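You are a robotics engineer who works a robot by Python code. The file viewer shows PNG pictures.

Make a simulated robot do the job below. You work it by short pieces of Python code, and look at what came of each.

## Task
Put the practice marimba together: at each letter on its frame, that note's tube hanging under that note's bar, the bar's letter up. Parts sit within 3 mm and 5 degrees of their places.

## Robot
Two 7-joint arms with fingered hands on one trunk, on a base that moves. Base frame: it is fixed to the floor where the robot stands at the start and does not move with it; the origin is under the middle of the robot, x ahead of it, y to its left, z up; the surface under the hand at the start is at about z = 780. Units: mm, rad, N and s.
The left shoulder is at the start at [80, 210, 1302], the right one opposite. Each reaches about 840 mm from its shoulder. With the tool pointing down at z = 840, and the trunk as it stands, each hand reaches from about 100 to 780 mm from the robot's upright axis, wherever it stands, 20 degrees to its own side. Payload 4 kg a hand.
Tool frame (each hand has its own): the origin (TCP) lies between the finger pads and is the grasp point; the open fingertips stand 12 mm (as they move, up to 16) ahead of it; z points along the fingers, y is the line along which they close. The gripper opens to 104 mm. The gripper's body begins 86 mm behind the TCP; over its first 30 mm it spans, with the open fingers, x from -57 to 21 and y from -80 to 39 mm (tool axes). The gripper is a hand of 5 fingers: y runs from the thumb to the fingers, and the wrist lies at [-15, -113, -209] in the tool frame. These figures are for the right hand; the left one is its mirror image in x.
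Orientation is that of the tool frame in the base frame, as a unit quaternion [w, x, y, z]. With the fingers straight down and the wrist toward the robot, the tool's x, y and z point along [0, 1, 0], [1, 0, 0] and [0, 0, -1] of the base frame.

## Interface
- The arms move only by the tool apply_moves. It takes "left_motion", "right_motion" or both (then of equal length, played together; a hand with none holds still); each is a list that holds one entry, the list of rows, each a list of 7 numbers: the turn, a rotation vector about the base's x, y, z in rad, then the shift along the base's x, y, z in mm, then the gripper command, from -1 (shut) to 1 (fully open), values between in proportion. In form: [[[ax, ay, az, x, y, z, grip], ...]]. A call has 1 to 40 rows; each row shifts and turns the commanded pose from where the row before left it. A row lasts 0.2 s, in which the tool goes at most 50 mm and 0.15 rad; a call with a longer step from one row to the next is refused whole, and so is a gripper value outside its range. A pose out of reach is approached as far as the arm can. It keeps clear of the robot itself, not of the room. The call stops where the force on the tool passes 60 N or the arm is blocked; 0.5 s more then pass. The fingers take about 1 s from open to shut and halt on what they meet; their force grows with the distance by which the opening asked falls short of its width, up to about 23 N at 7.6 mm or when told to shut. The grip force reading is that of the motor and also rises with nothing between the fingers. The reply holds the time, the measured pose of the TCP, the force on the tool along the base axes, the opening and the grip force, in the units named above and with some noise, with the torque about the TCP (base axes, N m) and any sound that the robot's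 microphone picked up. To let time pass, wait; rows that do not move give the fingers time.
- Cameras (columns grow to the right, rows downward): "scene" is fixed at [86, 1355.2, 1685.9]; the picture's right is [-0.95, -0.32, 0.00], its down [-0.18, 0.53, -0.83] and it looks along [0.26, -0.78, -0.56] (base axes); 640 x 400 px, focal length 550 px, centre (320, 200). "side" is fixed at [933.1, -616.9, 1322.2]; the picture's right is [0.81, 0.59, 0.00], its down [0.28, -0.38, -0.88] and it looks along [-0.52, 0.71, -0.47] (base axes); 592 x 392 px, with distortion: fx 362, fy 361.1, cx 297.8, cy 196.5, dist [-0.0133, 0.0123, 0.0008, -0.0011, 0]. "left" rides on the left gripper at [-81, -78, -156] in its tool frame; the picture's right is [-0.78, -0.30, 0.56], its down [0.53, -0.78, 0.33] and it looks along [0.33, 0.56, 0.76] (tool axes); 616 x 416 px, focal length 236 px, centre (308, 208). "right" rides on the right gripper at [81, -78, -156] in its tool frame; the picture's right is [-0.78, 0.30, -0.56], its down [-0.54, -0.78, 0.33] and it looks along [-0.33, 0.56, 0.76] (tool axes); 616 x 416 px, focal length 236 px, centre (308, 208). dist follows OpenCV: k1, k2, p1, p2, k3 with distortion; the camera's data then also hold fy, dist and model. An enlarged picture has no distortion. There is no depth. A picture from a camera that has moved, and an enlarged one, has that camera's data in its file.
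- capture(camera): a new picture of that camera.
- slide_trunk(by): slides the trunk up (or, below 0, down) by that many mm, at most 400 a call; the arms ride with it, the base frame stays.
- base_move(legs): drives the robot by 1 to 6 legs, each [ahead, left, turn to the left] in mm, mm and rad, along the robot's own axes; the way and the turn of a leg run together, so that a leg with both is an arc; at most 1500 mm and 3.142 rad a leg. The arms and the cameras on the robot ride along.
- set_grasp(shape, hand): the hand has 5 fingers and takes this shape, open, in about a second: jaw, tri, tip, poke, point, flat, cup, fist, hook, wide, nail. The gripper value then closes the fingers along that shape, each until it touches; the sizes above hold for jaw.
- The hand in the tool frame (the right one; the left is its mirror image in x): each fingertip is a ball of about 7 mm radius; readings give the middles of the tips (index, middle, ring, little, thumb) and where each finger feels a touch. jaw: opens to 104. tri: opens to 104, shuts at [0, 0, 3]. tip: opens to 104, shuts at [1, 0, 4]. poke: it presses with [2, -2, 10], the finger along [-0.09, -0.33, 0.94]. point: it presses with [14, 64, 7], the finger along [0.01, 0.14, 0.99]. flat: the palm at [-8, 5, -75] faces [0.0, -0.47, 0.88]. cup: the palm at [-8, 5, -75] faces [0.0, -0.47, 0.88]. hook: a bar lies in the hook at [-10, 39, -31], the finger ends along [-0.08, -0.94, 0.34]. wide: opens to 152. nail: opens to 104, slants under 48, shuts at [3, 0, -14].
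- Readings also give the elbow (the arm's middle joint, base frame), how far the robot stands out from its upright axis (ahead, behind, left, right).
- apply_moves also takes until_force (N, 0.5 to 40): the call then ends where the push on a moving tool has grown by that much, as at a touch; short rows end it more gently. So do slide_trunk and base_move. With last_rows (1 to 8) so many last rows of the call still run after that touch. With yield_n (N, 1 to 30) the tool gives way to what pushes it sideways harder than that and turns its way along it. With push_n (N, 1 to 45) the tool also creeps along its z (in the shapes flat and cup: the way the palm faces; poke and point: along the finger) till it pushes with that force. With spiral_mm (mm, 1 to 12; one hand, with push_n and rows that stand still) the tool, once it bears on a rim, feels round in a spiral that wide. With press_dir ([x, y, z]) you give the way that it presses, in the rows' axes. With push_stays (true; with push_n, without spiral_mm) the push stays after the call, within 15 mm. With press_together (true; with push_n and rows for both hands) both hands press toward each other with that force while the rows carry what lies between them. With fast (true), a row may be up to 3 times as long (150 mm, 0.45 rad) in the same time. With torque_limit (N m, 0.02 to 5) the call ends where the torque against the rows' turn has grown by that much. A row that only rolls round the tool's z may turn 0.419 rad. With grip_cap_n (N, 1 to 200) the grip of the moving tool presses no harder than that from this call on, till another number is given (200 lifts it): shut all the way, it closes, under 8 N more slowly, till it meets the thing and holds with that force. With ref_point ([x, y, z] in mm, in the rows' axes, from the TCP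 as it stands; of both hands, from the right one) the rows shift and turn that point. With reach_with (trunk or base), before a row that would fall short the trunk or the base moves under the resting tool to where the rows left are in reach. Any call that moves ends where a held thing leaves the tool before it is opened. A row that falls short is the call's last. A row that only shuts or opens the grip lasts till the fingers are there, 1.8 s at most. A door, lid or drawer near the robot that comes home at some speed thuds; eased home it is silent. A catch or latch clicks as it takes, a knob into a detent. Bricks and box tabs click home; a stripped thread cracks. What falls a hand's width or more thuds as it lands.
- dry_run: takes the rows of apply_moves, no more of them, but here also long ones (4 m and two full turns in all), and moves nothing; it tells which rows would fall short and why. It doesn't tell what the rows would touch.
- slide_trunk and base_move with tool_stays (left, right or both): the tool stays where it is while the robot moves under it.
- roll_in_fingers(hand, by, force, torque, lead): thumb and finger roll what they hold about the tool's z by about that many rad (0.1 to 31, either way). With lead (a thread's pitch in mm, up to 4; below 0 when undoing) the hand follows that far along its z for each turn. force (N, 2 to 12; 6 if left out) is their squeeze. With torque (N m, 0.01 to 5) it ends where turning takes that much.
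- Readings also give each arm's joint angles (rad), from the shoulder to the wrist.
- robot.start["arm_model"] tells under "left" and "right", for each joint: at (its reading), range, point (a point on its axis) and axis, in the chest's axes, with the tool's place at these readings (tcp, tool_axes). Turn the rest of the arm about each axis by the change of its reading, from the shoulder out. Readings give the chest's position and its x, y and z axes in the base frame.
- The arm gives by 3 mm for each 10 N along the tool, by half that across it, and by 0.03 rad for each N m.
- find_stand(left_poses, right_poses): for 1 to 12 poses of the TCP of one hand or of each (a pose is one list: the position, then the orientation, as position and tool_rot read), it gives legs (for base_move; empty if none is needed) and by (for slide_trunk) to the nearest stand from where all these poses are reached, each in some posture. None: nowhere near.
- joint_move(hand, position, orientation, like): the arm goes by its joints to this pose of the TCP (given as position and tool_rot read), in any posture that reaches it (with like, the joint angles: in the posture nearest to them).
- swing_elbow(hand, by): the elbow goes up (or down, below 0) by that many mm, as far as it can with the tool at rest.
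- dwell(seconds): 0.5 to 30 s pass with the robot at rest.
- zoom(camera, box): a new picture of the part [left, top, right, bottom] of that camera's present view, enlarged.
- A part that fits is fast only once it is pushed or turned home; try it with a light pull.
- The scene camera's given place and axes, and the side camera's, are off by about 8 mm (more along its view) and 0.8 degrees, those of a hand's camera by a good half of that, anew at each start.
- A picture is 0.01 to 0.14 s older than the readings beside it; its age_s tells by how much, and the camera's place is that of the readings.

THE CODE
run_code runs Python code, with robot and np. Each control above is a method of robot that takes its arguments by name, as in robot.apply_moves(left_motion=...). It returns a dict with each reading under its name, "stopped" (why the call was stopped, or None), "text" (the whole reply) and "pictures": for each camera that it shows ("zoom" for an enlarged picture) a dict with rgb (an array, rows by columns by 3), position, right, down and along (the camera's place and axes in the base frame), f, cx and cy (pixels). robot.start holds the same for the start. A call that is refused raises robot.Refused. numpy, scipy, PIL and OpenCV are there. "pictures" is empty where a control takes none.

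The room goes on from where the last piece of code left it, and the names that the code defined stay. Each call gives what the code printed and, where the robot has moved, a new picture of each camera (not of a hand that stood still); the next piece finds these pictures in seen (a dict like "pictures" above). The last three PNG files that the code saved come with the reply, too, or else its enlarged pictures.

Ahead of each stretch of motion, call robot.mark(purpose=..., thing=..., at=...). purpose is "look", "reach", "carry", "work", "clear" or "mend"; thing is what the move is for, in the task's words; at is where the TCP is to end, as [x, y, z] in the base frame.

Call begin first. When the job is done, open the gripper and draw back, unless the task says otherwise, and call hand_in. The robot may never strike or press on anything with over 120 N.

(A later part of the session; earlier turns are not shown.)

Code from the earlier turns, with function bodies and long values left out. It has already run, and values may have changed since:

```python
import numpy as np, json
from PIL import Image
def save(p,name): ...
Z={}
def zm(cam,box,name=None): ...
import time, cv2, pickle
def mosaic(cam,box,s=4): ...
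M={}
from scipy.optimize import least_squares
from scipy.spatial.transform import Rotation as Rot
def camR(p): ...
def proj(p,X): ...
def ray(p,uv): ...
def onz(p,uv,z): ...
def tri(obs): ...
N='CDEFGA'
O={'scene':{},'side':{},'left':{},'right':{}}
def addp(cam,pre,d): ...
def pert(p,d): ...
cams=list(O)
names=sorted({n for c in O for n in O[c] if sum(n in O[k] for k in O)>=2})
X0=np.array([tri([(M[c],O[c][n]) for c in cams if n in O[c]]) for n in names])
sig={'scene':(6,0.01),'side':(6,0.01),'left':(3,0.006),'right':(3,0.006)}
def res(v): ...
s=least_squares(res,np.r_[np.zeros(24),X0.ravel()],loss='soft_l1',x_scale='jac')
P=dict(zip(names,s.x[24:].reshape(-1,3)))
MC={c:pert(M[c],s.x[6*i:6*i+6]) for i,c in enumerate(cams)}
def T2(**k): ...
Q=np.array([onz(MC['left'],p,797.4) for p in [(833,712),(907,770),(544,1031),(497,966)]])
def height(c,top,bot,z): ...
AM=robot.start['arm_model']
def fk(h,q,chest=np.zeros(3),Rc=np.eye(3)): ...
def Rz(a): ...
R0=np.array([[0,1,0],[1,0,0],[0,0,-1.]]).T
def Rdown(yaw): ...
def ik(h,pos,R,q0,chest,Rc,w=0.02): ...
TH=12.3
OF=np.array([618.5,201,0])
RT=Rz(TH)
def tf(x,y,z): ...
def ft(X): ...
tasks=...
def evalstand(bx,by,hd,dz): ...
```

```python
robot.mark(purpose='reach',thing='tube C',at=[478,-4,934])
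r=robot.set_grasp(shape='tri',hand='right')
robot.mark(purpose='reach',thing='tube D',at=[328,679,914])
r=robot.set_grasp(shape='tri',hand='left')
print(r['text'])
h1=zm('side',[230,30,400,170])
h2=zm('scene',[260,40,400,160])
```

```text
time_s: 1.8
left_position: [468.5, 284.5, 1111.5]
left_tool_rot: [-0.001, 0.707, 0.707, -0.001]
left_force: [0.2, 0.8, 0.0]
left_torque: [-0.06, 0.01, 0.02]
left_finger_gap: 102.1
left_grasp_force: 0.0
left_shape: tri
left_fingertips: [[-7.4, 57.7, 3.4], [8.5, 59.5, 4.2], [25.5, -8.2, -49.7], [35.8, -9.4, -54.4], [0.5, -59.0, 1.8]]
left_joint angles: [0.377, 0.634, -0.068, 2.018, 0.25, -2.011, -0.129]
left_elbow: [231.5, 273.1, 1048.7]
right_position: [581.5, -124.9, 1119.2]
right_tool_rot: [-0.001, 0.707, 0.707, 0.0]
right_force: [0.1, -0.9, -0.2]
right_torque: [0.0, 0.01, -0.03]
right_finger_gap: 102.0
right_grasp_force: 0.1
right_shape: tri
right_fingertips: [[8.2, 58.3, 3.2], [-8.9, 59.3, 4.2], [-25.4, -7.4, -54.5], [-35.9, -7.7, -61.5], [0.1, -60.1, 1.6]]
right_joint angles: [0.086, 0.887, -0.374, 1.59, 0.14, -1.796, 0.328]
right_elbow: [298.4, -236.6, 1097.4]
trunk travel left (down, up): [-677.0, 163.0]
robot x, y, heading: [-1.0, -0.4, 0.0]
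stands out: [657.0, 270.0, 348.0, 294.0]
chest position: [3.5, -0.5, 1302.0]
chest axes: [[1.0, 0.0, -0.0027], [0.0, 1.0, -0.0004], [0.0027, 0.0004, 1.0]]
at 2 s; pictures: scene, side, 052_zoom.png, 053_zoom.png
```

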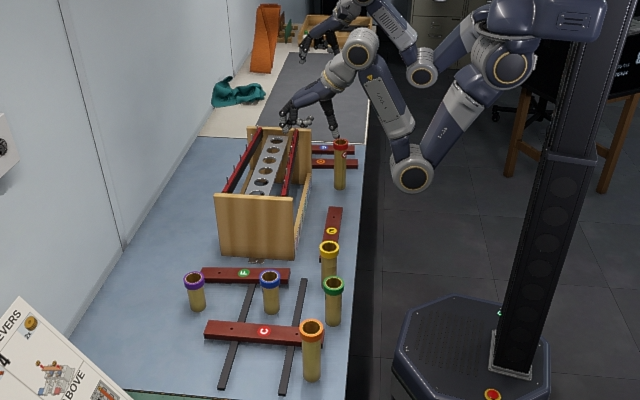

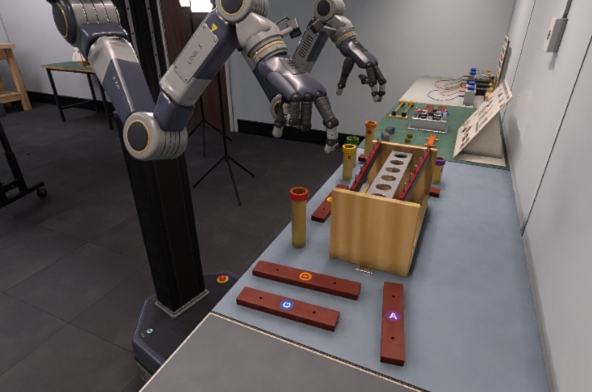

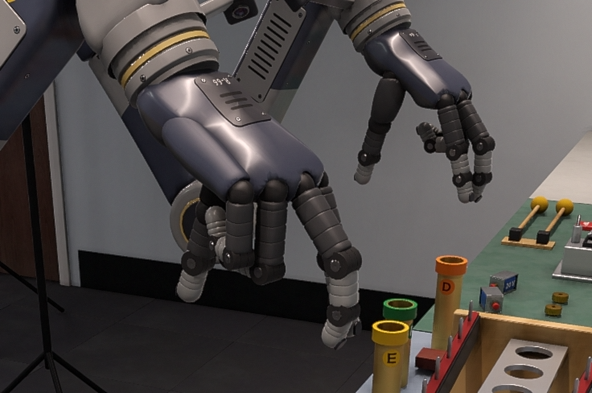

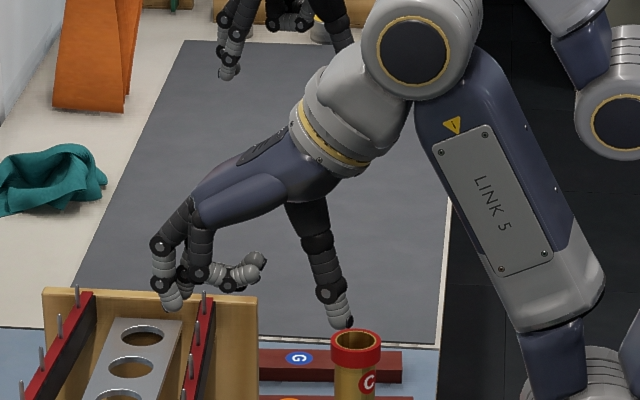

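```python
S0=r
def fixcam(p,cam):
    q=dict(p)
    for k in ['position','right','down','along']: q[k]=MC[cam][k]
    return q
def quatR(q): return Rot.from_quat([q[1],q[2],q[3],q[0]]).as_matrix()
def pose(r,h): return np.array(r[h+'_position'],float),quatR(r[h+'_tool_rot'])
def drawpts(p,X,col=(0,255,0),rad=3,img=None):
    im=np.ascontiguousarray(p['rgb'].copy()) if img is None else img
    for u in proj(p,X): cv2.circle(im,(int((u[0]-.5)*16),int((u[1]-.5)*16)),int(rad*16),col,1,cv2.LINE_AA,4)
    return im
a=fixcam(mosaic('scene',[270,70,350,145],6),'scene'); b=fixcam(mosaic('side',[255,70,350,165],6),'side'); c=fixcam(mosaic('side',[325,35,400,110],6),'side')
for nm,p,h in [('a',a,'left'),('b',b,'right'),('c',c,'left')]:
    t,R=pose(S0,h); X=np.array(S0[h+'_fingertips'])@R.T+t
    q=dict(p);q['rgb']=cv2.resize(p['rgb'],None,fx=2,fy=2,interpolation=cv2.INTER_CUBIC);q['f']*=2;q['cx']*=2;q['cy']*=2
    rad=7*q['f']/((X[0]-q['position'])@q['along'])
    Image.fromarray(drawpts(q,X,rad=rad)).save(nm+'.png'); Z[nm]=q
```

```text
at 2 s; pictures: a.png, b.png, c.png
```

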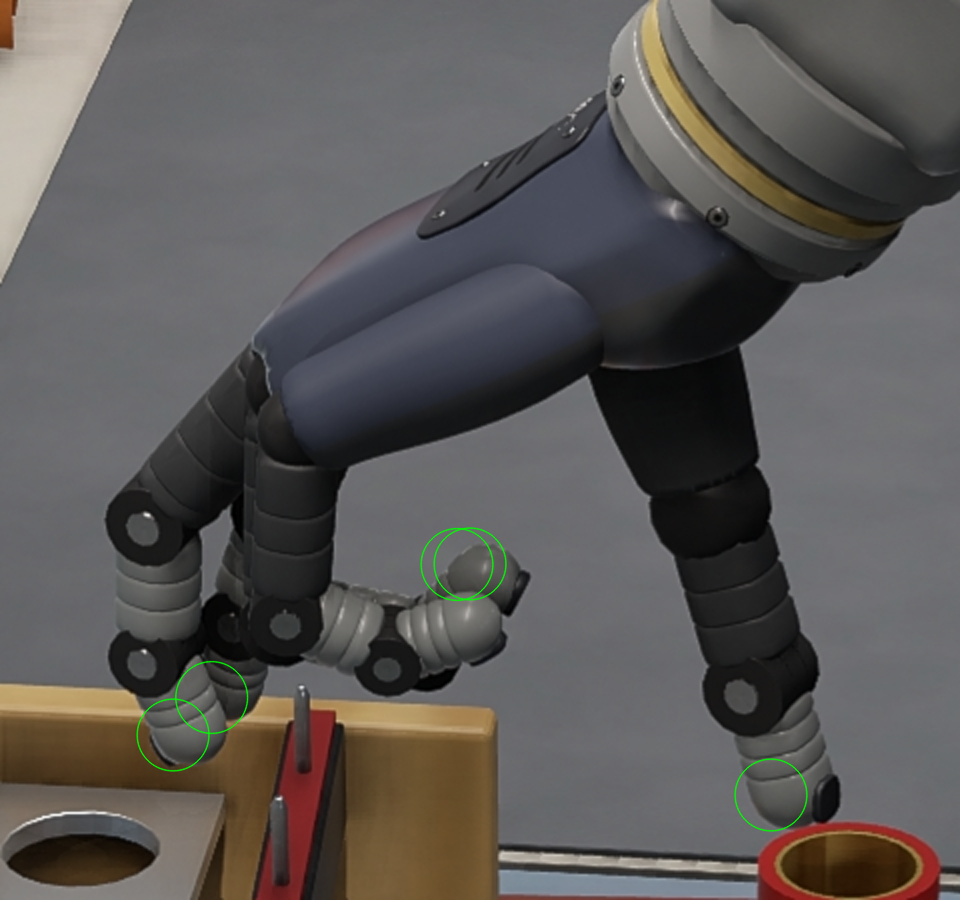

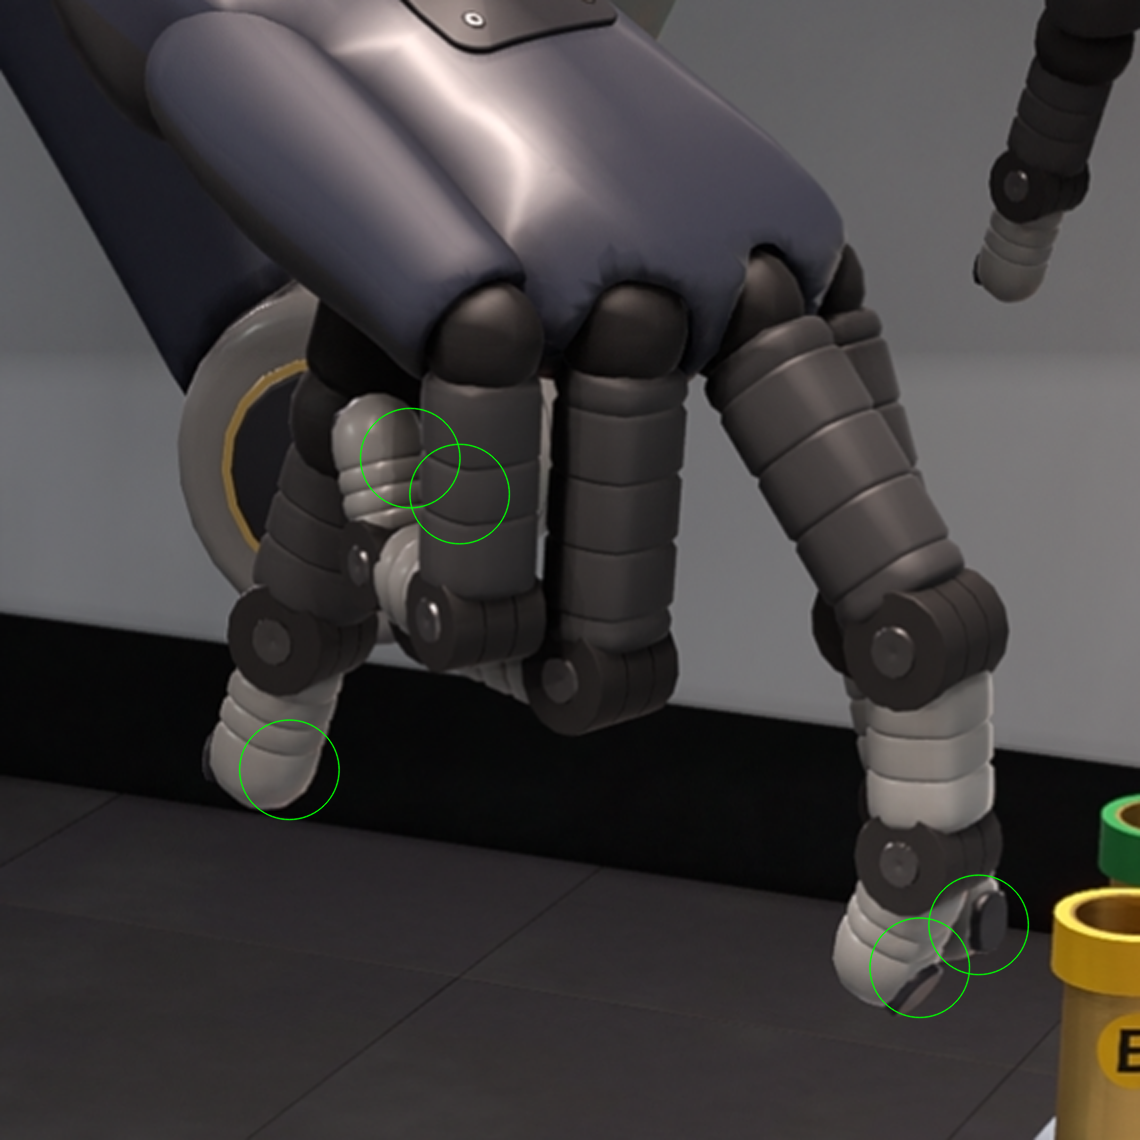

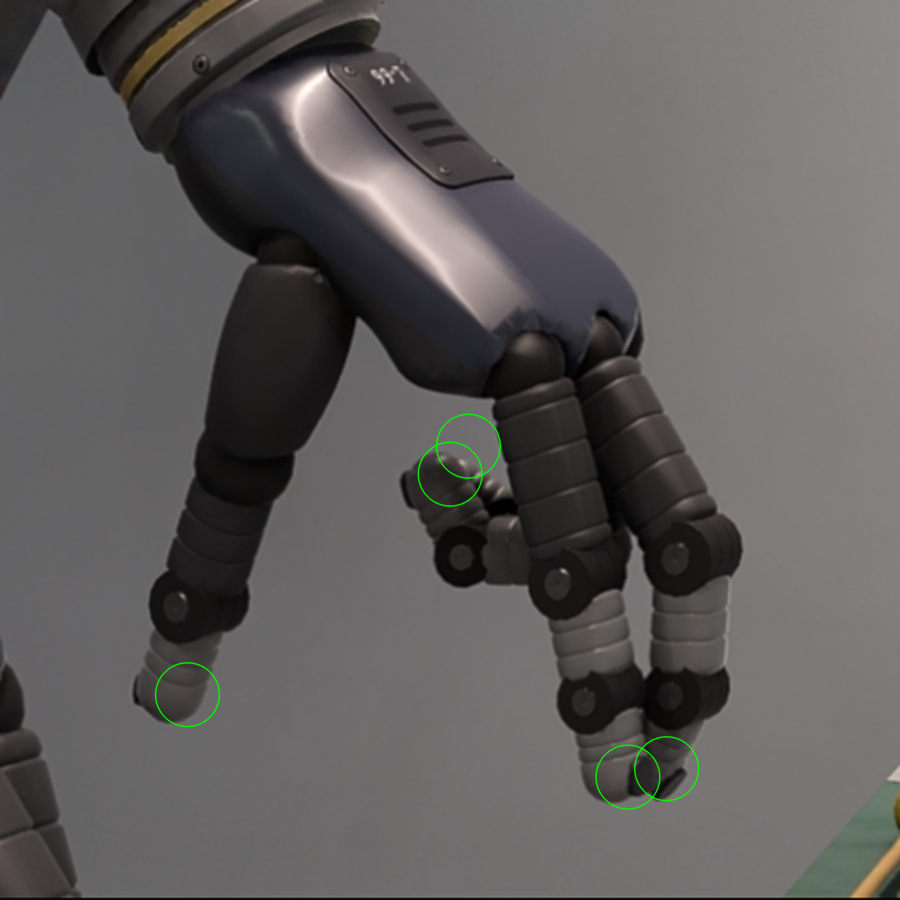

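```python
def ontool(p,uv,h,x,S=S0,off=np.array([-2.5,0,0])):
    t,R=pose(S,h); t=t+off
    o=R.T@(p['position']-t); d=R.T@ray(p,uv); return o+d*(x-o[0])/d[0]
print('right')
for n,uv,x in [('mid PIP',(893,652),-19),('mid DIP',(898,862),-17),('ring PIP',(560,680),-39),('lit PIP',(430,620),-54),('lit DIP',(358,562),-48),('th IP',(272,642),-8)]:
    print(n,ontool(Z['b'],uv,'right',x))
print('left')
for n,uv,x in [('mid PIP',(142,528),19),('mid DIP',(141,663),17),('idx DIP',(230,628),1),('lit PIP',(285,625),54),('lit DIP',(387,667),48),('ring DIP',(432,668),32),('th IP',(740,695),8)]:
    print(n,ontool(Z['a'],uv,'left',x))
for n,uv,x in [('mid PIP',(677,556),3),('mid DIP',(670,697),1),('idx PIP',(557,583),-19),('idx DIP',(584,701),-16),('ring DIP',(460,556),20),('th IP',(175,606),-8)]:
    print(n,ontool(Z['c'],uv,'left',x))
```

```text
right
mid PIP [-19.    61.57 -42.69]
mid DIP [-17.    62.51 -13.49]
ring PIP [-39.    22.15 -36.63]
lit PIP [-54.    11.96 -46.5 ]
lit DIP [-48.    -4.79 -50.11]
th IP [ -8.   -53.62 -21.08]
left
mid PIP [ 19.    62.1  -44.07]
mid DIP [ 17.    64.41 -14.77]
idx DIP [  1.    52.38 -16.59]
lit PIP [ 54.    19.93 -46.56]
lit DIP [ 48.     2.57 -38.02]
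ring DIP [ 32.    -0.26 -30.77]
th IP [  8.   -52.48 -22.08]
mid PIP [  3.    61.54 -42.27]
mid DIP [  1.    64.31 -13.  ]
idx PIP [-19.    44.43 -37.93]
idx DIP [-16.    52.01 -13.43]
ring DIP [ 20.     1.24 -33.26]
th IP [ -8.   -56.23 -19.8 ]
at 2 s; pictures: none, as the robot has not moved
```

```python
def rounded(pts,rad):
    pts=[np.array(p,float) for p in pts]; out=[pts[0]]
    rad=rad if hasattr(rad,'__len__') else [rad]*(len(pts)-2)
    for i in range(1,len(pts)-1):
        a,b,c=pts[i-1],pts[i],pts[i+1]
        la,lc=np.linalg.norm(b-a),np.linalg.norm(c-b)
        ra=min(rad[i-1],la*(0.95 if i==1 else 0.5)); rc=min(rad[i-1],lc*(0.95 if i==len(pts)-2 else 0.5))
        p0=b+(a-b)/max(la,1e-9)*ra; p2=b+(c-b)/max(lc,1e-9)*rc
        for t in np.linspace(0,1,25): out.append((1-t)**2*p0+2*t*(1-t)*b+t*t*p2)
    out.append(pts[-1]); return np.array(out)
def sstep(x): x=np.clip(x,0,1); return x*x*(3-2*x)
def g_of(gap): return float(np.clip(gap/52.-1,-1,1))
def plan(p0,Rs,wps,Re=None,g0=1,g1=None,rad=50,vmax=42,rs=(0,1),gs=(0,1),n=None,ramp=(3,4),wmax=0.135):
    C=rounded([p0]+list(wps),rad); s=np.r_[0,np.cumsum(np.linalg.norm(np.diff(C,axis=0),axis=1))]; L=s[-1]
    rv=np.zeros(3) if Re is None else Rot.from_matrix(Re@Rs.T).as_rotvec()
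    g1=g0 if g1 is None else g1
    for k in range(n or 1,200):
        i=np.arange(k)+0.5
        v=np.minimum(1,np.minimum(i/ramp[0],(k-i)/ramp[1])); u=np.r_[0,np.cumsum(v)]/v.sum()
        x=np.clip((u-rs[0])/(rs[1]-rs[0]),0,1); a=0.5*sstep(x)+0.5*x
        if np.diff(u).max()*L<=vmax and np.diff(a).max()*np.linalg.norm(rv)<=wmax: break
    X=np.array([np.interp(u*L,s,C[:,j]) for j in range(3)]).T
    g=g0+(g1-g0)*np.clip((u-gs[0])/(gs[1]-gs[0]),0,1)
    return np.c_[np.diff(a)[:,None]*rv,np.diff(X,axis=0),g[1:]]
def dry(h,seq,S,base=None,dz=0):
    # seq: list of (pos,R) in world; base=(x,y,heading deg) to emulate from the start stand
    p,R=pose(S,h); rows=[]
    for X,Rr in seq:
        X=np.array(X,float)
        if base is not None:
            X=Rz(-base[2])@(X-np.array([base[0],base[1],0])); Rr=Rz(-base[2])@Rr
        X=X-[0,0,dz]
        rows.append(list(Rot.from_matrix(Rr@R.T).as_rotvec())+list(X-p)+[0.]); p,R=X,Rr
    return robot.dry_run(**{h+'_motion':[np.array(rows).tolist()]})['text']
B=tf(-570,35,0); B=(B[0],B[1],TH); print(B)
def W(x,y,z,yaw): return (tf(x,y,z),Rdown(TH+yaw))
for dz in [0,60]:
    print('dz',dz)
    print(dry('right',[W(-181,-170,1000,0),W(-181,-170,936,0),W(-181,-170,1000,0),W(-150,-50,1165,0),W(0,140,1165,5),W(0,140,961,5),W(0,140,1050,5)],S0,B,dz))
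    print(dry('left',[W(-182,529,980,10),W(-182,529,916,10),W(-182,529,980,10),W(-120,300,1140,-10),W(0,84,1140,-30),W(0,84,961,-30),W(0,84,1050,-30),W(-191,271,1020,-10),W(-191,271,901,-10),W(-191,271,1000,-10),W(-150,200,1125,-20),W(0,28,1125,-30),W(0,28,961,-30)],S0,B,dz))
    print(dry('left',[W(98,370,960,0),W(98,370,867,0),W(98,370,1000,0),W(0,-140,1090,-30),W(0,-140,961,-30)],S0,B,dz))
```

```text
(np.float64(54.12795905227563), np.float64(113.76927492849757), 12.3)
dz 0
every row is in reach
right fingertips at the last pose, as now bent (base frame): [[625.0, 117.0, 1048.0], [628.0, 100.0, 1047.0], [563.0, 78.0, 1105.0], [563.0, 67.0, 1113.0], [508.0, 99.0, 1049.0]]
every row is in reach
left fingertips at the last pose, as now bent (base frame): [[614.0, -43.0, 959.0], [623.0, -29.0, 958.0], [573.0, 19.0, 1011.0], [578.0, 29.0, 1016.0], [516.0, 23.0, 959.0]]
left hand would fall short: row 4, 5 (row 4: the arm would meet the other arm; short by 50.0 mm and 0.052 rad; the last pose is in reach with the trunk moved by 100.0 mm; with reach_with the robot looks for a place from which the rows are in reach)
left fingertips at the last pose, as now bent (base frame): [[614.0, -211.0, 959.0], [623.0, -197.0, 958.0], [573.0, -149.0, 1011.0], [578.0, -139.0, 1016.0], [516.0, -145.0, 959.0]]
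dz 60
every row is in reach
right fingertips at the last pose, as now bent (base frame): [[625.0, 117.0, 988.0], [628.0, 100.0, 987.0], [563.0, 78.0, 1045.0], [563.0, 67.0, 1053.0], [508.0, 99.0, 989.0]]
every row is in reach
left fingertips at the last pose, as now bent (base frame): [[614.0, -43.0, 899.0], [623.0, -29.0, 898.0], [573.0, 19.0, 951.0], [578.0, 29.0, 956.0], [516.0, 23.0, 899.0]]
left hand would fall short: row 4, 5 (row 4: the arm would meet the other arm; short by 32.0 mm and 0.035 rad; the last pose is in reach with the trunk moved by 50.0 mm; with reach_with the robot looks for a place from which the rows are in reach)
left fingertips at the last pose, as now bent (base frame): [[614.0, -211.0, 899.0], [623.0, -197.0, 898.0], [573.0, -149.0, 951.0], [578.0, -139.0, 956.0], [516.0, -145.0, 899.0]]
at 2 s; pictures: scene, side
```

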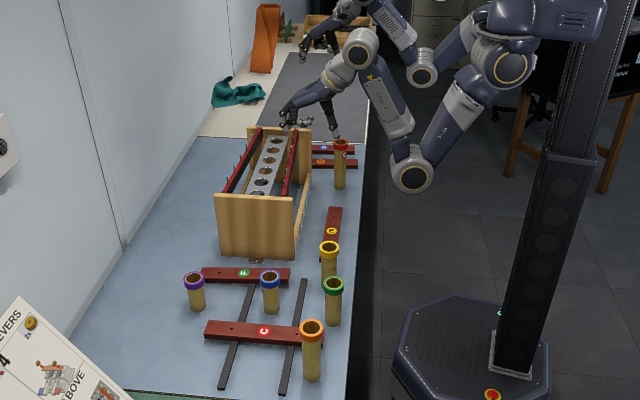

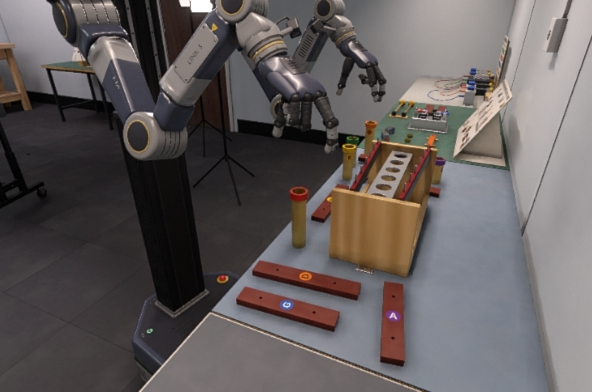

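```python
for dz in [0,-70]:
    print('dz',dz)
    for h,seq in [('left',[W(-71,448,900,-90),W(-71,448,806,-90),W(-71,400,1020,-90),W(0,140,1030,-90),W(0,140,985,-90),W(14,280,1030,-90),W(14,271,803,-90),W(14,271,1030,-90)]),
      ('right',[W(-110,-293,900,95),W(-110,-293,795,95),W(-110,-293,1030,95),W(0,84,1030,90),W(0,84,985,90),W(0,84,1030,90),W(-179,70,1030,0),W(-179,70,795,0),W(-179,70,1030,0),W(0,28,1030,90)]),
      ('right',[W(-110,-388,900,94),W(-110,-388,795,94),W(-110,-350,1030,94),W(0,-84,1030,90),W(91,-329,1000,11),W(91,-329,795,11),W(91,-329,1030,11),W(0,-140,1030,90),W(0,-140,985,90)])]:
        print(dry(h,seq,S0,B,dz).split('\n')[0])
```

```text
dz 0
left hand would fall short: row 2, 7 (row 2: joint 4 at its end (1 is at the shoulder); short by 13.0 mm and 0.0 rad; another posture of the arm reaches the last pose; with reach_with the robot looks for a place from which the rows are in reach)
every row is in reach
every row is in reach
dz -70
every row is in reach
every row is in reach
every row is in reach
at 2 s; pictures: scene, side
```

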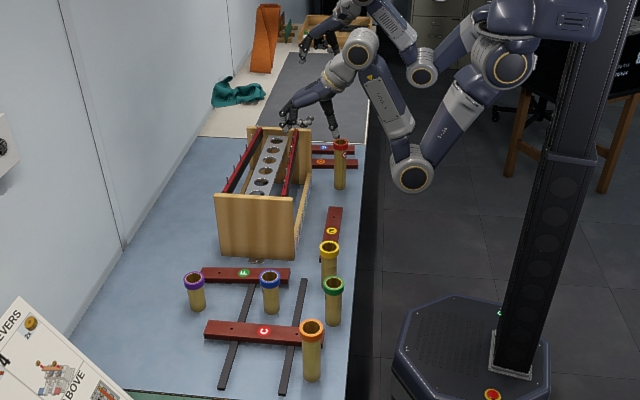

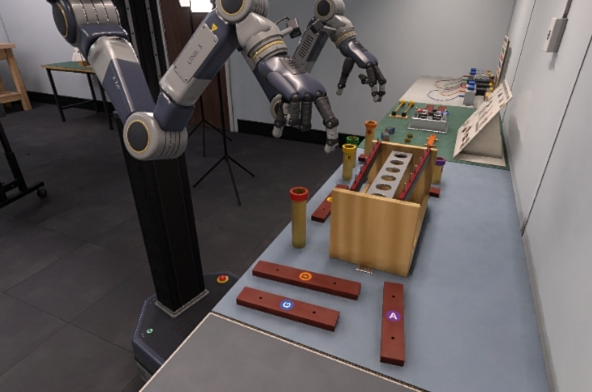

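```python
def brief(r):
    print('t',r['time_s'],'stopped:',r['stopped'])
    for h in ['left','right']:
        p,R=pose(r,h); y=RT.T@R[:,1]
        print(h,'tab',ft(p),'yaw %.2f'%np.degrees(np.arctan2(y[1],y[0])),'z',RT.T@R[:,2]*100,'F',r[h+'_force'],'T',r[h+'_torque'],'gap',r[h+'_finger_gap'],'gf',r[h+'_grasp_force'],'elb',ft(r[h+'_elbow']).round())
    for l in r['text'].split('\n'):
        k=l.split(':')[0]
        if k in('robot x, y, heading','chest position') or not any(k.endswith(x) for x in ['time_s','position','tool_rot','_force','_torque','finger_gap','_shape','fingertips','joint angles','_elbow','(down, up)','stands out','chest axes']): print('   ',l)
th=np.radians(TH); d=np.array([B[0]+1,B[1]+0.4,0]); al=Rz(-TH/2)@d/(np.sin(th/2)/(th/2)); print(al)
robot.mark(purpose='reach',thing='tube C',at=tf(12,-90,1119).round().tolist())
S=robot.base_move(legs=[[float(al[0]),float(al[1]),float(th)]])
brief(S); S1=S
```

```text
[ 67.17 107.81   0.  ]
t 3.7 stopped: None
left tab [-103.74  325.98 1110.6 ] yaw 0.20 z [  -0.16   -0.13 -100.  ] F [0.0, 0.6, 0.0] T [-0.01, 0.0, -0.02] gap 102.1 gf 0.1 elb [-339.  311. 1052.]
right tab [  12.01  -83.88 1119.  ] yaw 0.29 z [  -0.03   -0.28 -100.  ] F [0.2, 0.3, 0.4] T [-0.01, 0.03, -0.02] gap 102.0 gf 0.2 elb [-271. -195. 1098.]
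    robot x, y, heading: [53.6, 112.4, 0.219]
    chest position: [58.5, 119.6, 1302.4]
at 4 s; pictures: scene, right, left, side
```

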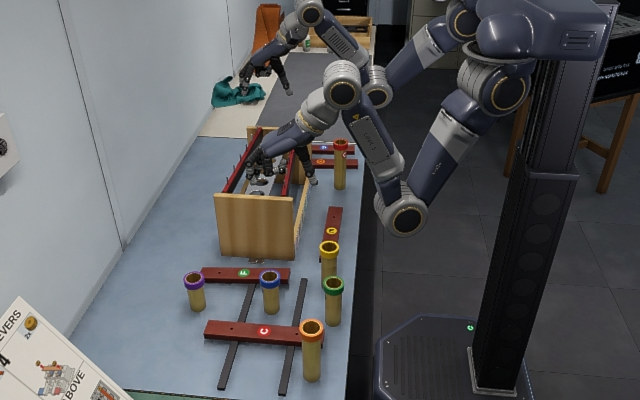

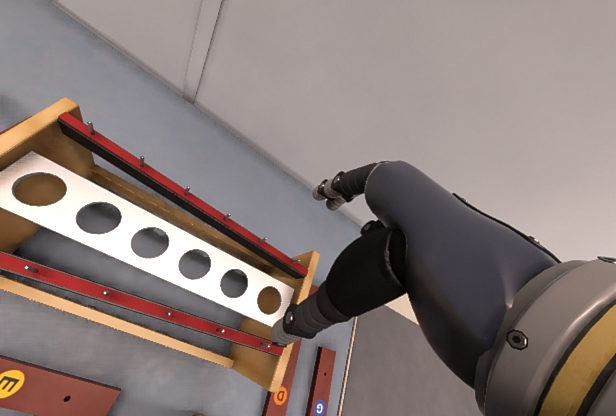

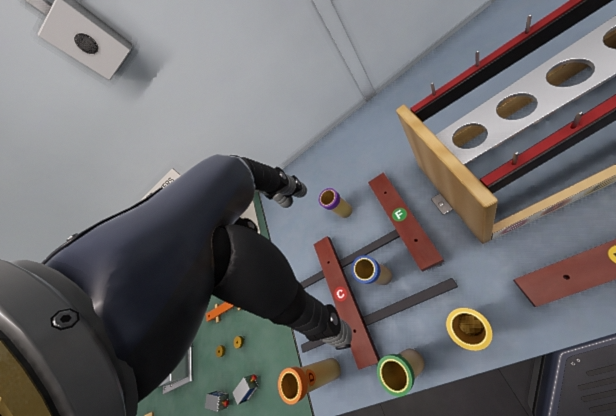

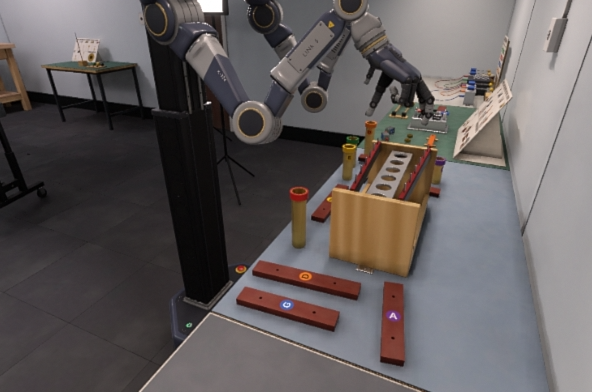

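```python
print(S['text'])
c=robot.capture(camera='left'); print(c.keys(), c['text'])
M['left1']=mosaic('left',[260,0,616,416],3)
M['right1']=mosaic('right',[0,85,360,416],3)
for k in ['left1','right1']:
    save(M[k],'m_%s.png'%k); print({a:b for a,b in M[k].items() if a!='rgb'})
print({a:b for a,b in seen['left'].items() if a!='rgb'})
```

```text
time_s: 3.7
left_position: [447.7, 497.4, 1110.6]
left_tool_rot: [0.0, 0.626, 0.78, -0.001]
left_force: [0.0, 0.6, 0.0]
left_torque: [-0.01, 0.0, -0.02]
left_finger_gap: 102.1
left_grasp_force: 0.1
left_shape: tri
left_fingertips: [[-7.4, 57.7, 3.4], [8.5, 59.5, 4.2], [24.9, -6.4, -55.8], [36.1, -7.1, -62.1], [0.1, -59.5, 1.8]]
left_joint angles: [0.377, 0.634, -0.066, 2.018, 0.25, -2.012, -0.129]
left_elbow: [220.9, 432.2, 1051.5]
right_position: [648.1, 121.6, 1119.0]
right_tool_rot: [0.001, 0.625, 0.78, -0.001]
right_force: [0.2, 0.3, 0.4]
right_torque: [-0.01, 0.03, -0.02]
right_finger_gap: 102.0
right_grasp_force: 0.2
right_shape: tri
right_fingertips: [[8.2, 58.3, 3.2], [-8.9, 59.3, 4.2], [-25.2, -6.7, -55.3], [-35.9, -7.7, -61.5], [0.1, -60.1, 1.6]]
right_joint angles: [0.086, 0.885, -0.374, 1.592, 0.14, -1.796, 0.328]
right_elbow: [395.2, -47.3, 1097.9]
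trunk travel left (down, up): [-677.0, 163.0]
robot x, y, heading: [53.6, 112.4, 0.219]
stands out: [657.0, 270.0, 349.0, 293.0]
chest position: [58.5, 119.6, 1302.4]
chest axes: [[0.9763, 0.2163, -0.003], [-0.2163, 0.9763, -0.001], [0.0027, 0.0016, 1.0]]
dict_keys(['stopped', 'text', 'taken', 'pictures']) taken
{'position': array([ 389.2,  403.3, 1266.1]), 'right': array([-0.12, -0.82, -0.56]), 'down': array([-0.87,  0.35, -0.33]), 'along': array([ 0.47,  0.44, -0.76]), 'f': 707.4000000000001, 'cx': 144, 'cy': 624, 'cam': 'left'}
{'position': array([ 553.9,  183.4, 1273.6]), 'right': array([ 0.46, -0.69,  0.56]), 'down': array([-0.64, -0.69, -0.33]), 'along': array([ 0.61, -0.21, -0.76]), 'f': 707.4000000000001, 'cx': 924, 'cy': 369, 'cam': 'right'}
{'position': array([ 389.2,  403.3, 1266.1]), 'right': array([-0.12, -0.82, -0.56]), 'down': array([-0.87,  0.35, -0.33]), 'along': array([ 0.47,  0.44, -0.76]), 'f': 235.8, 'cx': 308.0, 'cy': 208.0, 'age_s': 0.116}
at 4 s; pictures: m_left1.png, m_right1.png
```

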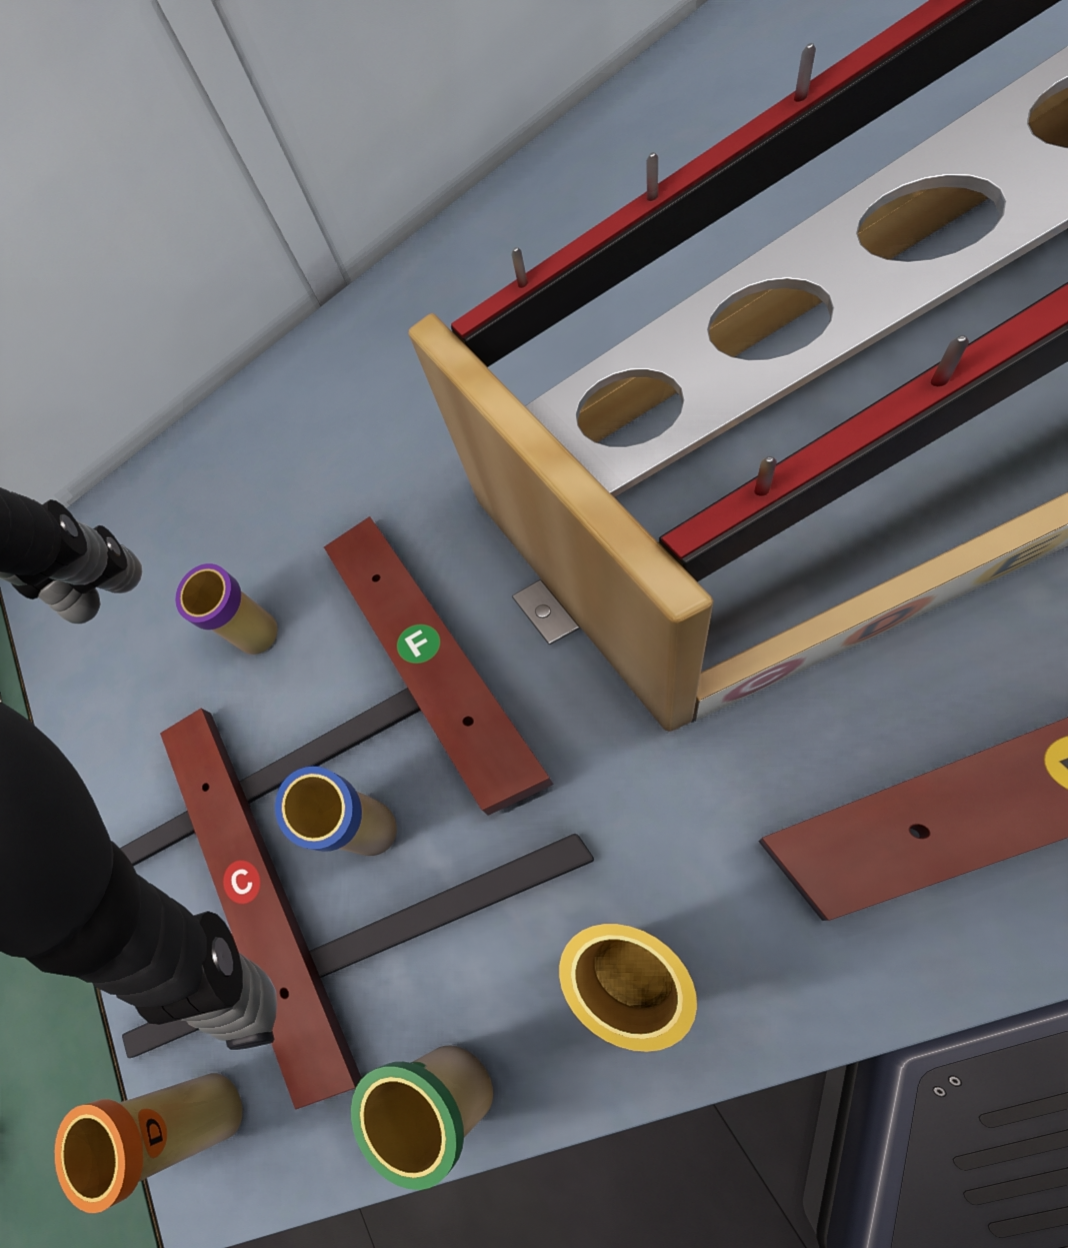

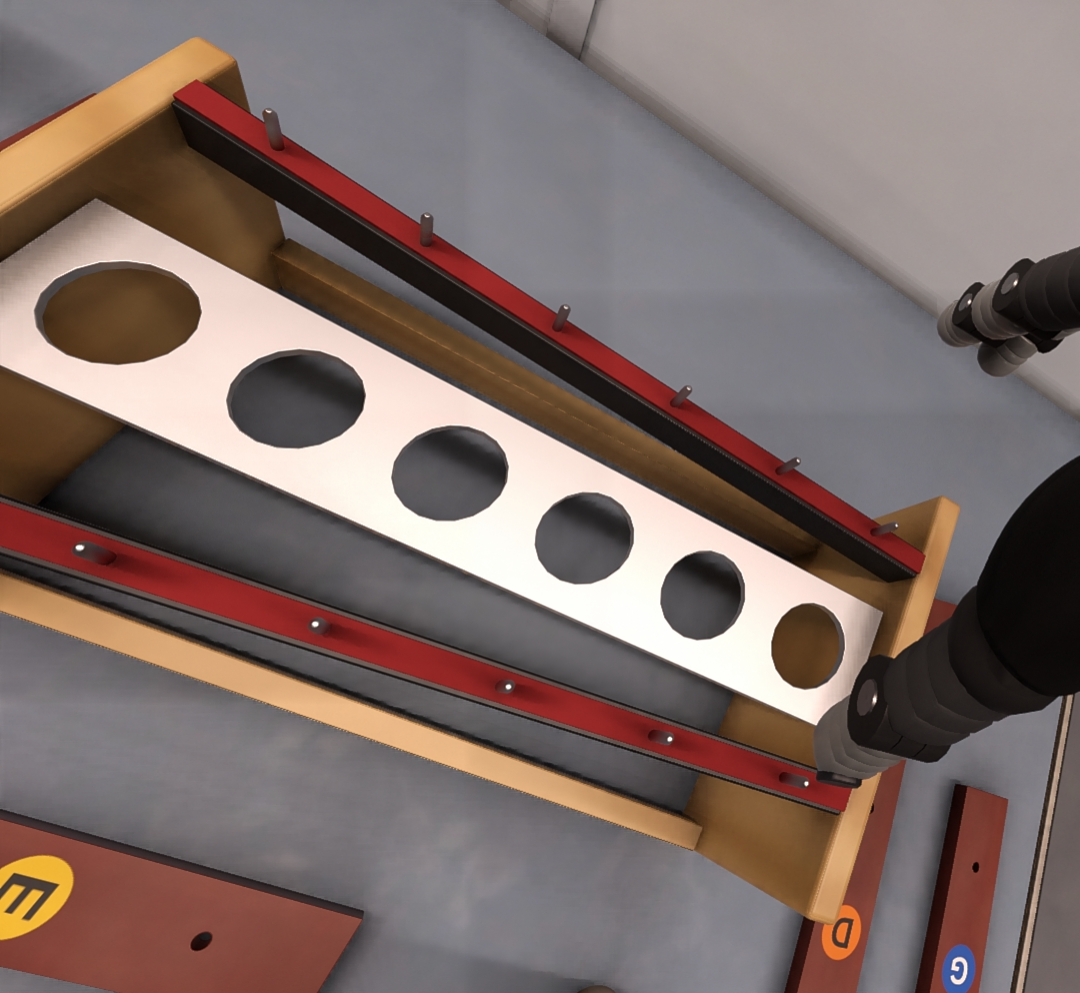

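```python
from scipy.ndimage import map_coordinates, gaussian_filter1d
rng=np.random.default_rng(0)
def sample(p,X):
    uv=proj(p,X.reshape(-1,3))-0.5; im=p['rgb']
    H,Wd=im.shape[:2]; ok=(uv[:,0]>=0)&(uv[:,0]<=Wd-1)&(uv[:,1]>=0)&(uv[:,1]<=H-1)&((X.reshape(-1,3)-p['position'])@p['along']>10)
    v=np.stack([map_coordinates(im[...,c],[uv[:,1],uv[:,0]],order=1,mode='nearest',output=np.float32) for c in range(3)],-1)
    return v.reshape(X.shape[:-1]+(3,)),ok.reshape(X.shape[:-1])
def basis(n):
    n=np.array(n,float)/np.linalg.norm(n); a=np.cross([0,1.,0],n); a/=np.linalg.norm(a); return a,np.cross(n,a)
def fitcircle(p,X,r,n=(0,0,1),mode='outer',win=(4,2.5),tol=None,na=72):
    a,b=basis(n); X=np.array(X,float)
    mmpx=np.linalg.norm(X-p['position'])/p['f']; tol=tol or max(0.25,0.7*mmpx)
    th=np.arange(na)*2*np.pi/na; D=np.cos(th)[:,None]*a+np.sin(th)[:,None]*b
    for it,w in enumerate(win):
        rs=np.arange(max(0.2,r-w),r+w,0.05)
        v,ok=sample(p,X+D[:,None,:]*rs[None,:,None])
        if ok.all(1).mean()<0.5: return None
        g=gaussian_filter1d(v,max(3,0.8*mmpx/0.05),axis=1,order=1,mode='nearest')
        m=np.linalg.norm(g,axis=2) if mode in('outer','max') else np.maximum(g.sum(2),0)
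        E=[]
        for i in range(na):
            if not ok[i].all(): continue
            mi=m[i]; pk=[j for j in range(2,len(rs)-2) if mi[j]>=mi[j-1] and mi[j]>mi[j+1] and mi[j]>0.3*mi.max() and mi[j]>0.25]
            if not pk: continue
            j=pk[-1] if mode=='outer' else max(pk,key=lambda j:mi[j])
            E.append(rs[j]*np.array([np.cos(th[i]),np.sin(th[i])]))
        E=np.array(E)
        if len(E)<20: return None
        best=None
        for _ in range(300):
            s=E[rng.choice(len(E),3,replace=False)]
            try: c=np.linalg.solve(np.c_[2*s,np.ones(3)],(s**2).sum(1))
            except: continue
            rr=np.sqrt(max(c[2]+c[0]**2+c[1]**2,0))
            if abs(rr-r)>max(0.5,0.04*r): continue
            e=np.abs(np.linalg.norm(E-c[:2],axis=1)-rr); sc=np.maximum(0,1-(e/tol)**2).sum()
            if best is None or sc>best[0]: best=(sc,e<tol,c[:2],rr)
        if best is None: return None
        I=best[1]
        s=least_squares(lambda c:np.r_[np.linalg.norm(E[I]-c[:2],axis=1)-c[2],0.7*(c[2]-r)],np.r_[best[2],best[3]]).x
        X=X+s[0]*a+s[1]*b
    return dict(X=X,uv=proj(p,X)[0],r=s[2],q=I.sum()/na,mmpx=mmpx)
def patch(p,X,r,n=(0,0,1),size=120,circ=True,txt=''):
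    a,b=basis(n); t=(np.arange(size)-size/2+0.5)/size*r*3
    v,ok=sample(p,X+t[None,:,None]*a-t[:,None,None]*b); im=np.ascontiguousarray((v*ok[...,None]).astype(np.uint8))
    if circ:
        for k in range(24): cv2.circle(im,(int((size/2-.5+size/3*np.cos(k*np.pi/12))*16),int((size/2-.5+size/3*np.sin(k*np.pi/12))*16)),12,(0,255,0),-1,cv2.LINE_AA,4)
    cv2.putText(im,txt,(2,11),0,0.38,(0,255,255),1,cv2.LINE_AA); return im
def sheet(ims,name,nc=12):
    ims=list(ims)
    while len(ims)%nc: ims.append(np.zeros_like(ims[0]))
    Image.fromarray(np.vstack([np.hstack(ims[i:i+nc]) for i in range(0,len(ims),nc)])).save(name)
# views: raw camera data; corrections in the camera's own axes
def corr(p,d):
    R=camR(p); q=dict(p); q['position']=p['position']+R@d[:3]; R2=R@Rot.from_rotvec(d[3:]).as_matrix()
    q['right'],q['down'],q['along']=R2.T; return q
CAL={}
for i,c in enumerate(cams):
    R=camR(M[c]); CAL[c]=np.r_[R.T@(MC[c]['position']-M[c]['position']),Rot.from_matrix(R.T@camR(MC[c])).as_rotvec()]
V={k:M[k] for k in ['scene','side','left','right','left1','right1']}
P['Fn']=2*P['Fm']-P['Ff']; P['E0']=2*P['Em']-P['E1']
def feat(n):
    nrm=(0,0,1)
    if n[0]=='F': d=P['Ff']-P['Fn']; d/=np.linalg.norm(d); nrm=np.array([0,0,1.])-d*d[2]
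    if n[0]=='h': return 19.0,nrm,'outer',(4,2.5)
    if n[0]=='t': return 16.7,nrm,'inner',(4,1.5)
    if n[1]=='m': return 13.0,nrm,'max',(4,2)
    return 3.0,nrm,'inner',(2.8,1.6)
FN=[n for n in P if n[0]!='p' and n!='scr']
def detect(vn,names,p=None,minq=0.5,show=None):
    p=p or corr(V[vn],CAL[V[vn]['cam']]); out={}
    for n in names:
        r,nrm,mode,win=feat(n); f=fitcircle(p,P[n],r,nrm,mode,win)
        if f and f['q']>=minq:
            out[n]=f
            if show is not None: show.append(patch(p,f['X'],f['r'],nrm,txt='%s %s %.1f %.2f'%(vn[0]+vn[-1],n,f['r'],f['q'])))
    return out
show=[];DET={}
for vn in V: DET[vn]=detect(vn,FN,show=show); print(vn,{n:(f['X']-P[n])[:2].round(1).tolist() for n,f in DET[vn].items()})
sheet(show,'det.png')
```

```text
scene {'Cf': [0.2, 0.0], 'Cm': [0.2, -0.2], 'Cn': [0.2, 0.0], 'Dm': [0.2, -0.6], 'E1': [0.1, 0.3], 'Em': [0.4, -0.4], 'Ff': [0.2, -0.2], 'Fm': [0.1, 0.2], 'Gm': [0.2, -0.3], 'hA': [0.9, -0.3], 'hD': [0.5, -0.2], 'hE': [0.3, 0.1], 'hF': [0.2, -0.3], 'hG': [0.5, -0.5], 'tA': [0.8, -0.6], 'tC': [0.2, -0.4], 'tD': [0.3, -0.1], 'tE': [0.8, -0.6], 'tF': [0.4, -0.0], 'tG': [0.5, -0.0]}
side {'A0': [-0.1, 0.3], 'A1': [-0.3, -0.2], 'Am': [-0.4, -0.1], 'Df': [-0.3, -0.1], 'Dm': [-0.3, 0.1], 'Dn': [0.0, -0.1], 'E1': [-0.2, 0.2], 'Em': [-0.7, 1.2], 'Gf': [-0.3, 0.3], 'Gm': [-0.0, -0.0], 'Gn': [0.0, -0.0], 'hC': [-0.2, -0.3], 'hD': [-0.0, -0.0], 'hE': [-0.1, -0.2], 'hF': [-0.3, 0.1], 'hG': [0.0, -0.2], 'tA': [-1.1, 1.6], 'tC': [0.3, -0.1], 'tD': [-2.7, 5.5], 'tE': [-0.5, 1.5], 'tF': [-0.4, 0.7], 'E0': [-1.0, -1.4]}
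left {'A1': [0.3, 0.0], 'Am': [0.5, -0.2], 'Cf': [0.1, 0.3], 'Cm': [-0.0, 0.5], 'Cn': [0.0, -0.1], 'Df': [-0.0, 0.1], 'Dm': [0.2, -0.1], 'E1': [0.1, 0.2], 'Em': [0.1, 0.3], 'Ff': [0.3, 0.6], 'Fm': [-0.0, -0.0], 'hA': [0.4, 0.1], 'hC': [0.3, 0.4], 'hD': [0.6, 0.4], 'hE': [0.4, 0.3], 'hF': [0.3, 0.1], 'hG': [0.6, -0.1], 'tE': [0.3, 0.7], 'tG': [0.4, 0.6], 'Fn': [-0.5, -1.3], 'E0': [0.0, 0.4]}
right {'A0': [0.2, 0.3], 'A1': [0.0, -0.1], 'Am': [-0.0, -0.2], 'Df': [-0.0, -0.1], 'Dm': [0.2, -0.3], 'Dn': [0.2, -0.1], 'Gf': [0.2, -0.1], 'Gm': [0.3, -0.2], 'Gn': [0.2, -0.0], 'hA': [0.4, -0.3], 'hF': [0.2, -0.3], 'hG': [0.3, -0.3], 'tC': [0.7, -0.3]}
left1 {'Cf': [-0.0, -0.7], 'Cm': [-0.5, -0.7], 'Cn': [-0.7, -1.1], 'Ff': [0.2, -1.1], 'Fm': [-0.3, -1.5], 'hC': [0.1, -2.0], 'hD': [0.4, -2.1], 'hE': [0.2, -2.2], 'tA': [1.2, 0.5], 'tD': [-2.1, 2.8], 'tE': [-0.6, -1.5], 'tF': [-1.2, -0.7], 'tG': [-0.0, -0.9], 'Fn': [-0.9, -2.0], 'E0': [-0.8, -1.5]}
right1 {'Dm': [-1.0, -2.6], 'E1': [-1.0, -2.3], 'Em': [-1.2, -2.3], 'Gf': [-0.9, -2.4], 'Gm': [-0.8, -2.5], 'hA': [-0.6, -1.9], 'hC': [-1.1, -2.4], 'hD': [-0.9, -2.1], 'hE': [-1.0, -1.9], 'hF': [-1.1, -2.0], 'hG': [-0.8, -2.1]}
at 4 s; pictures: det.png
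```

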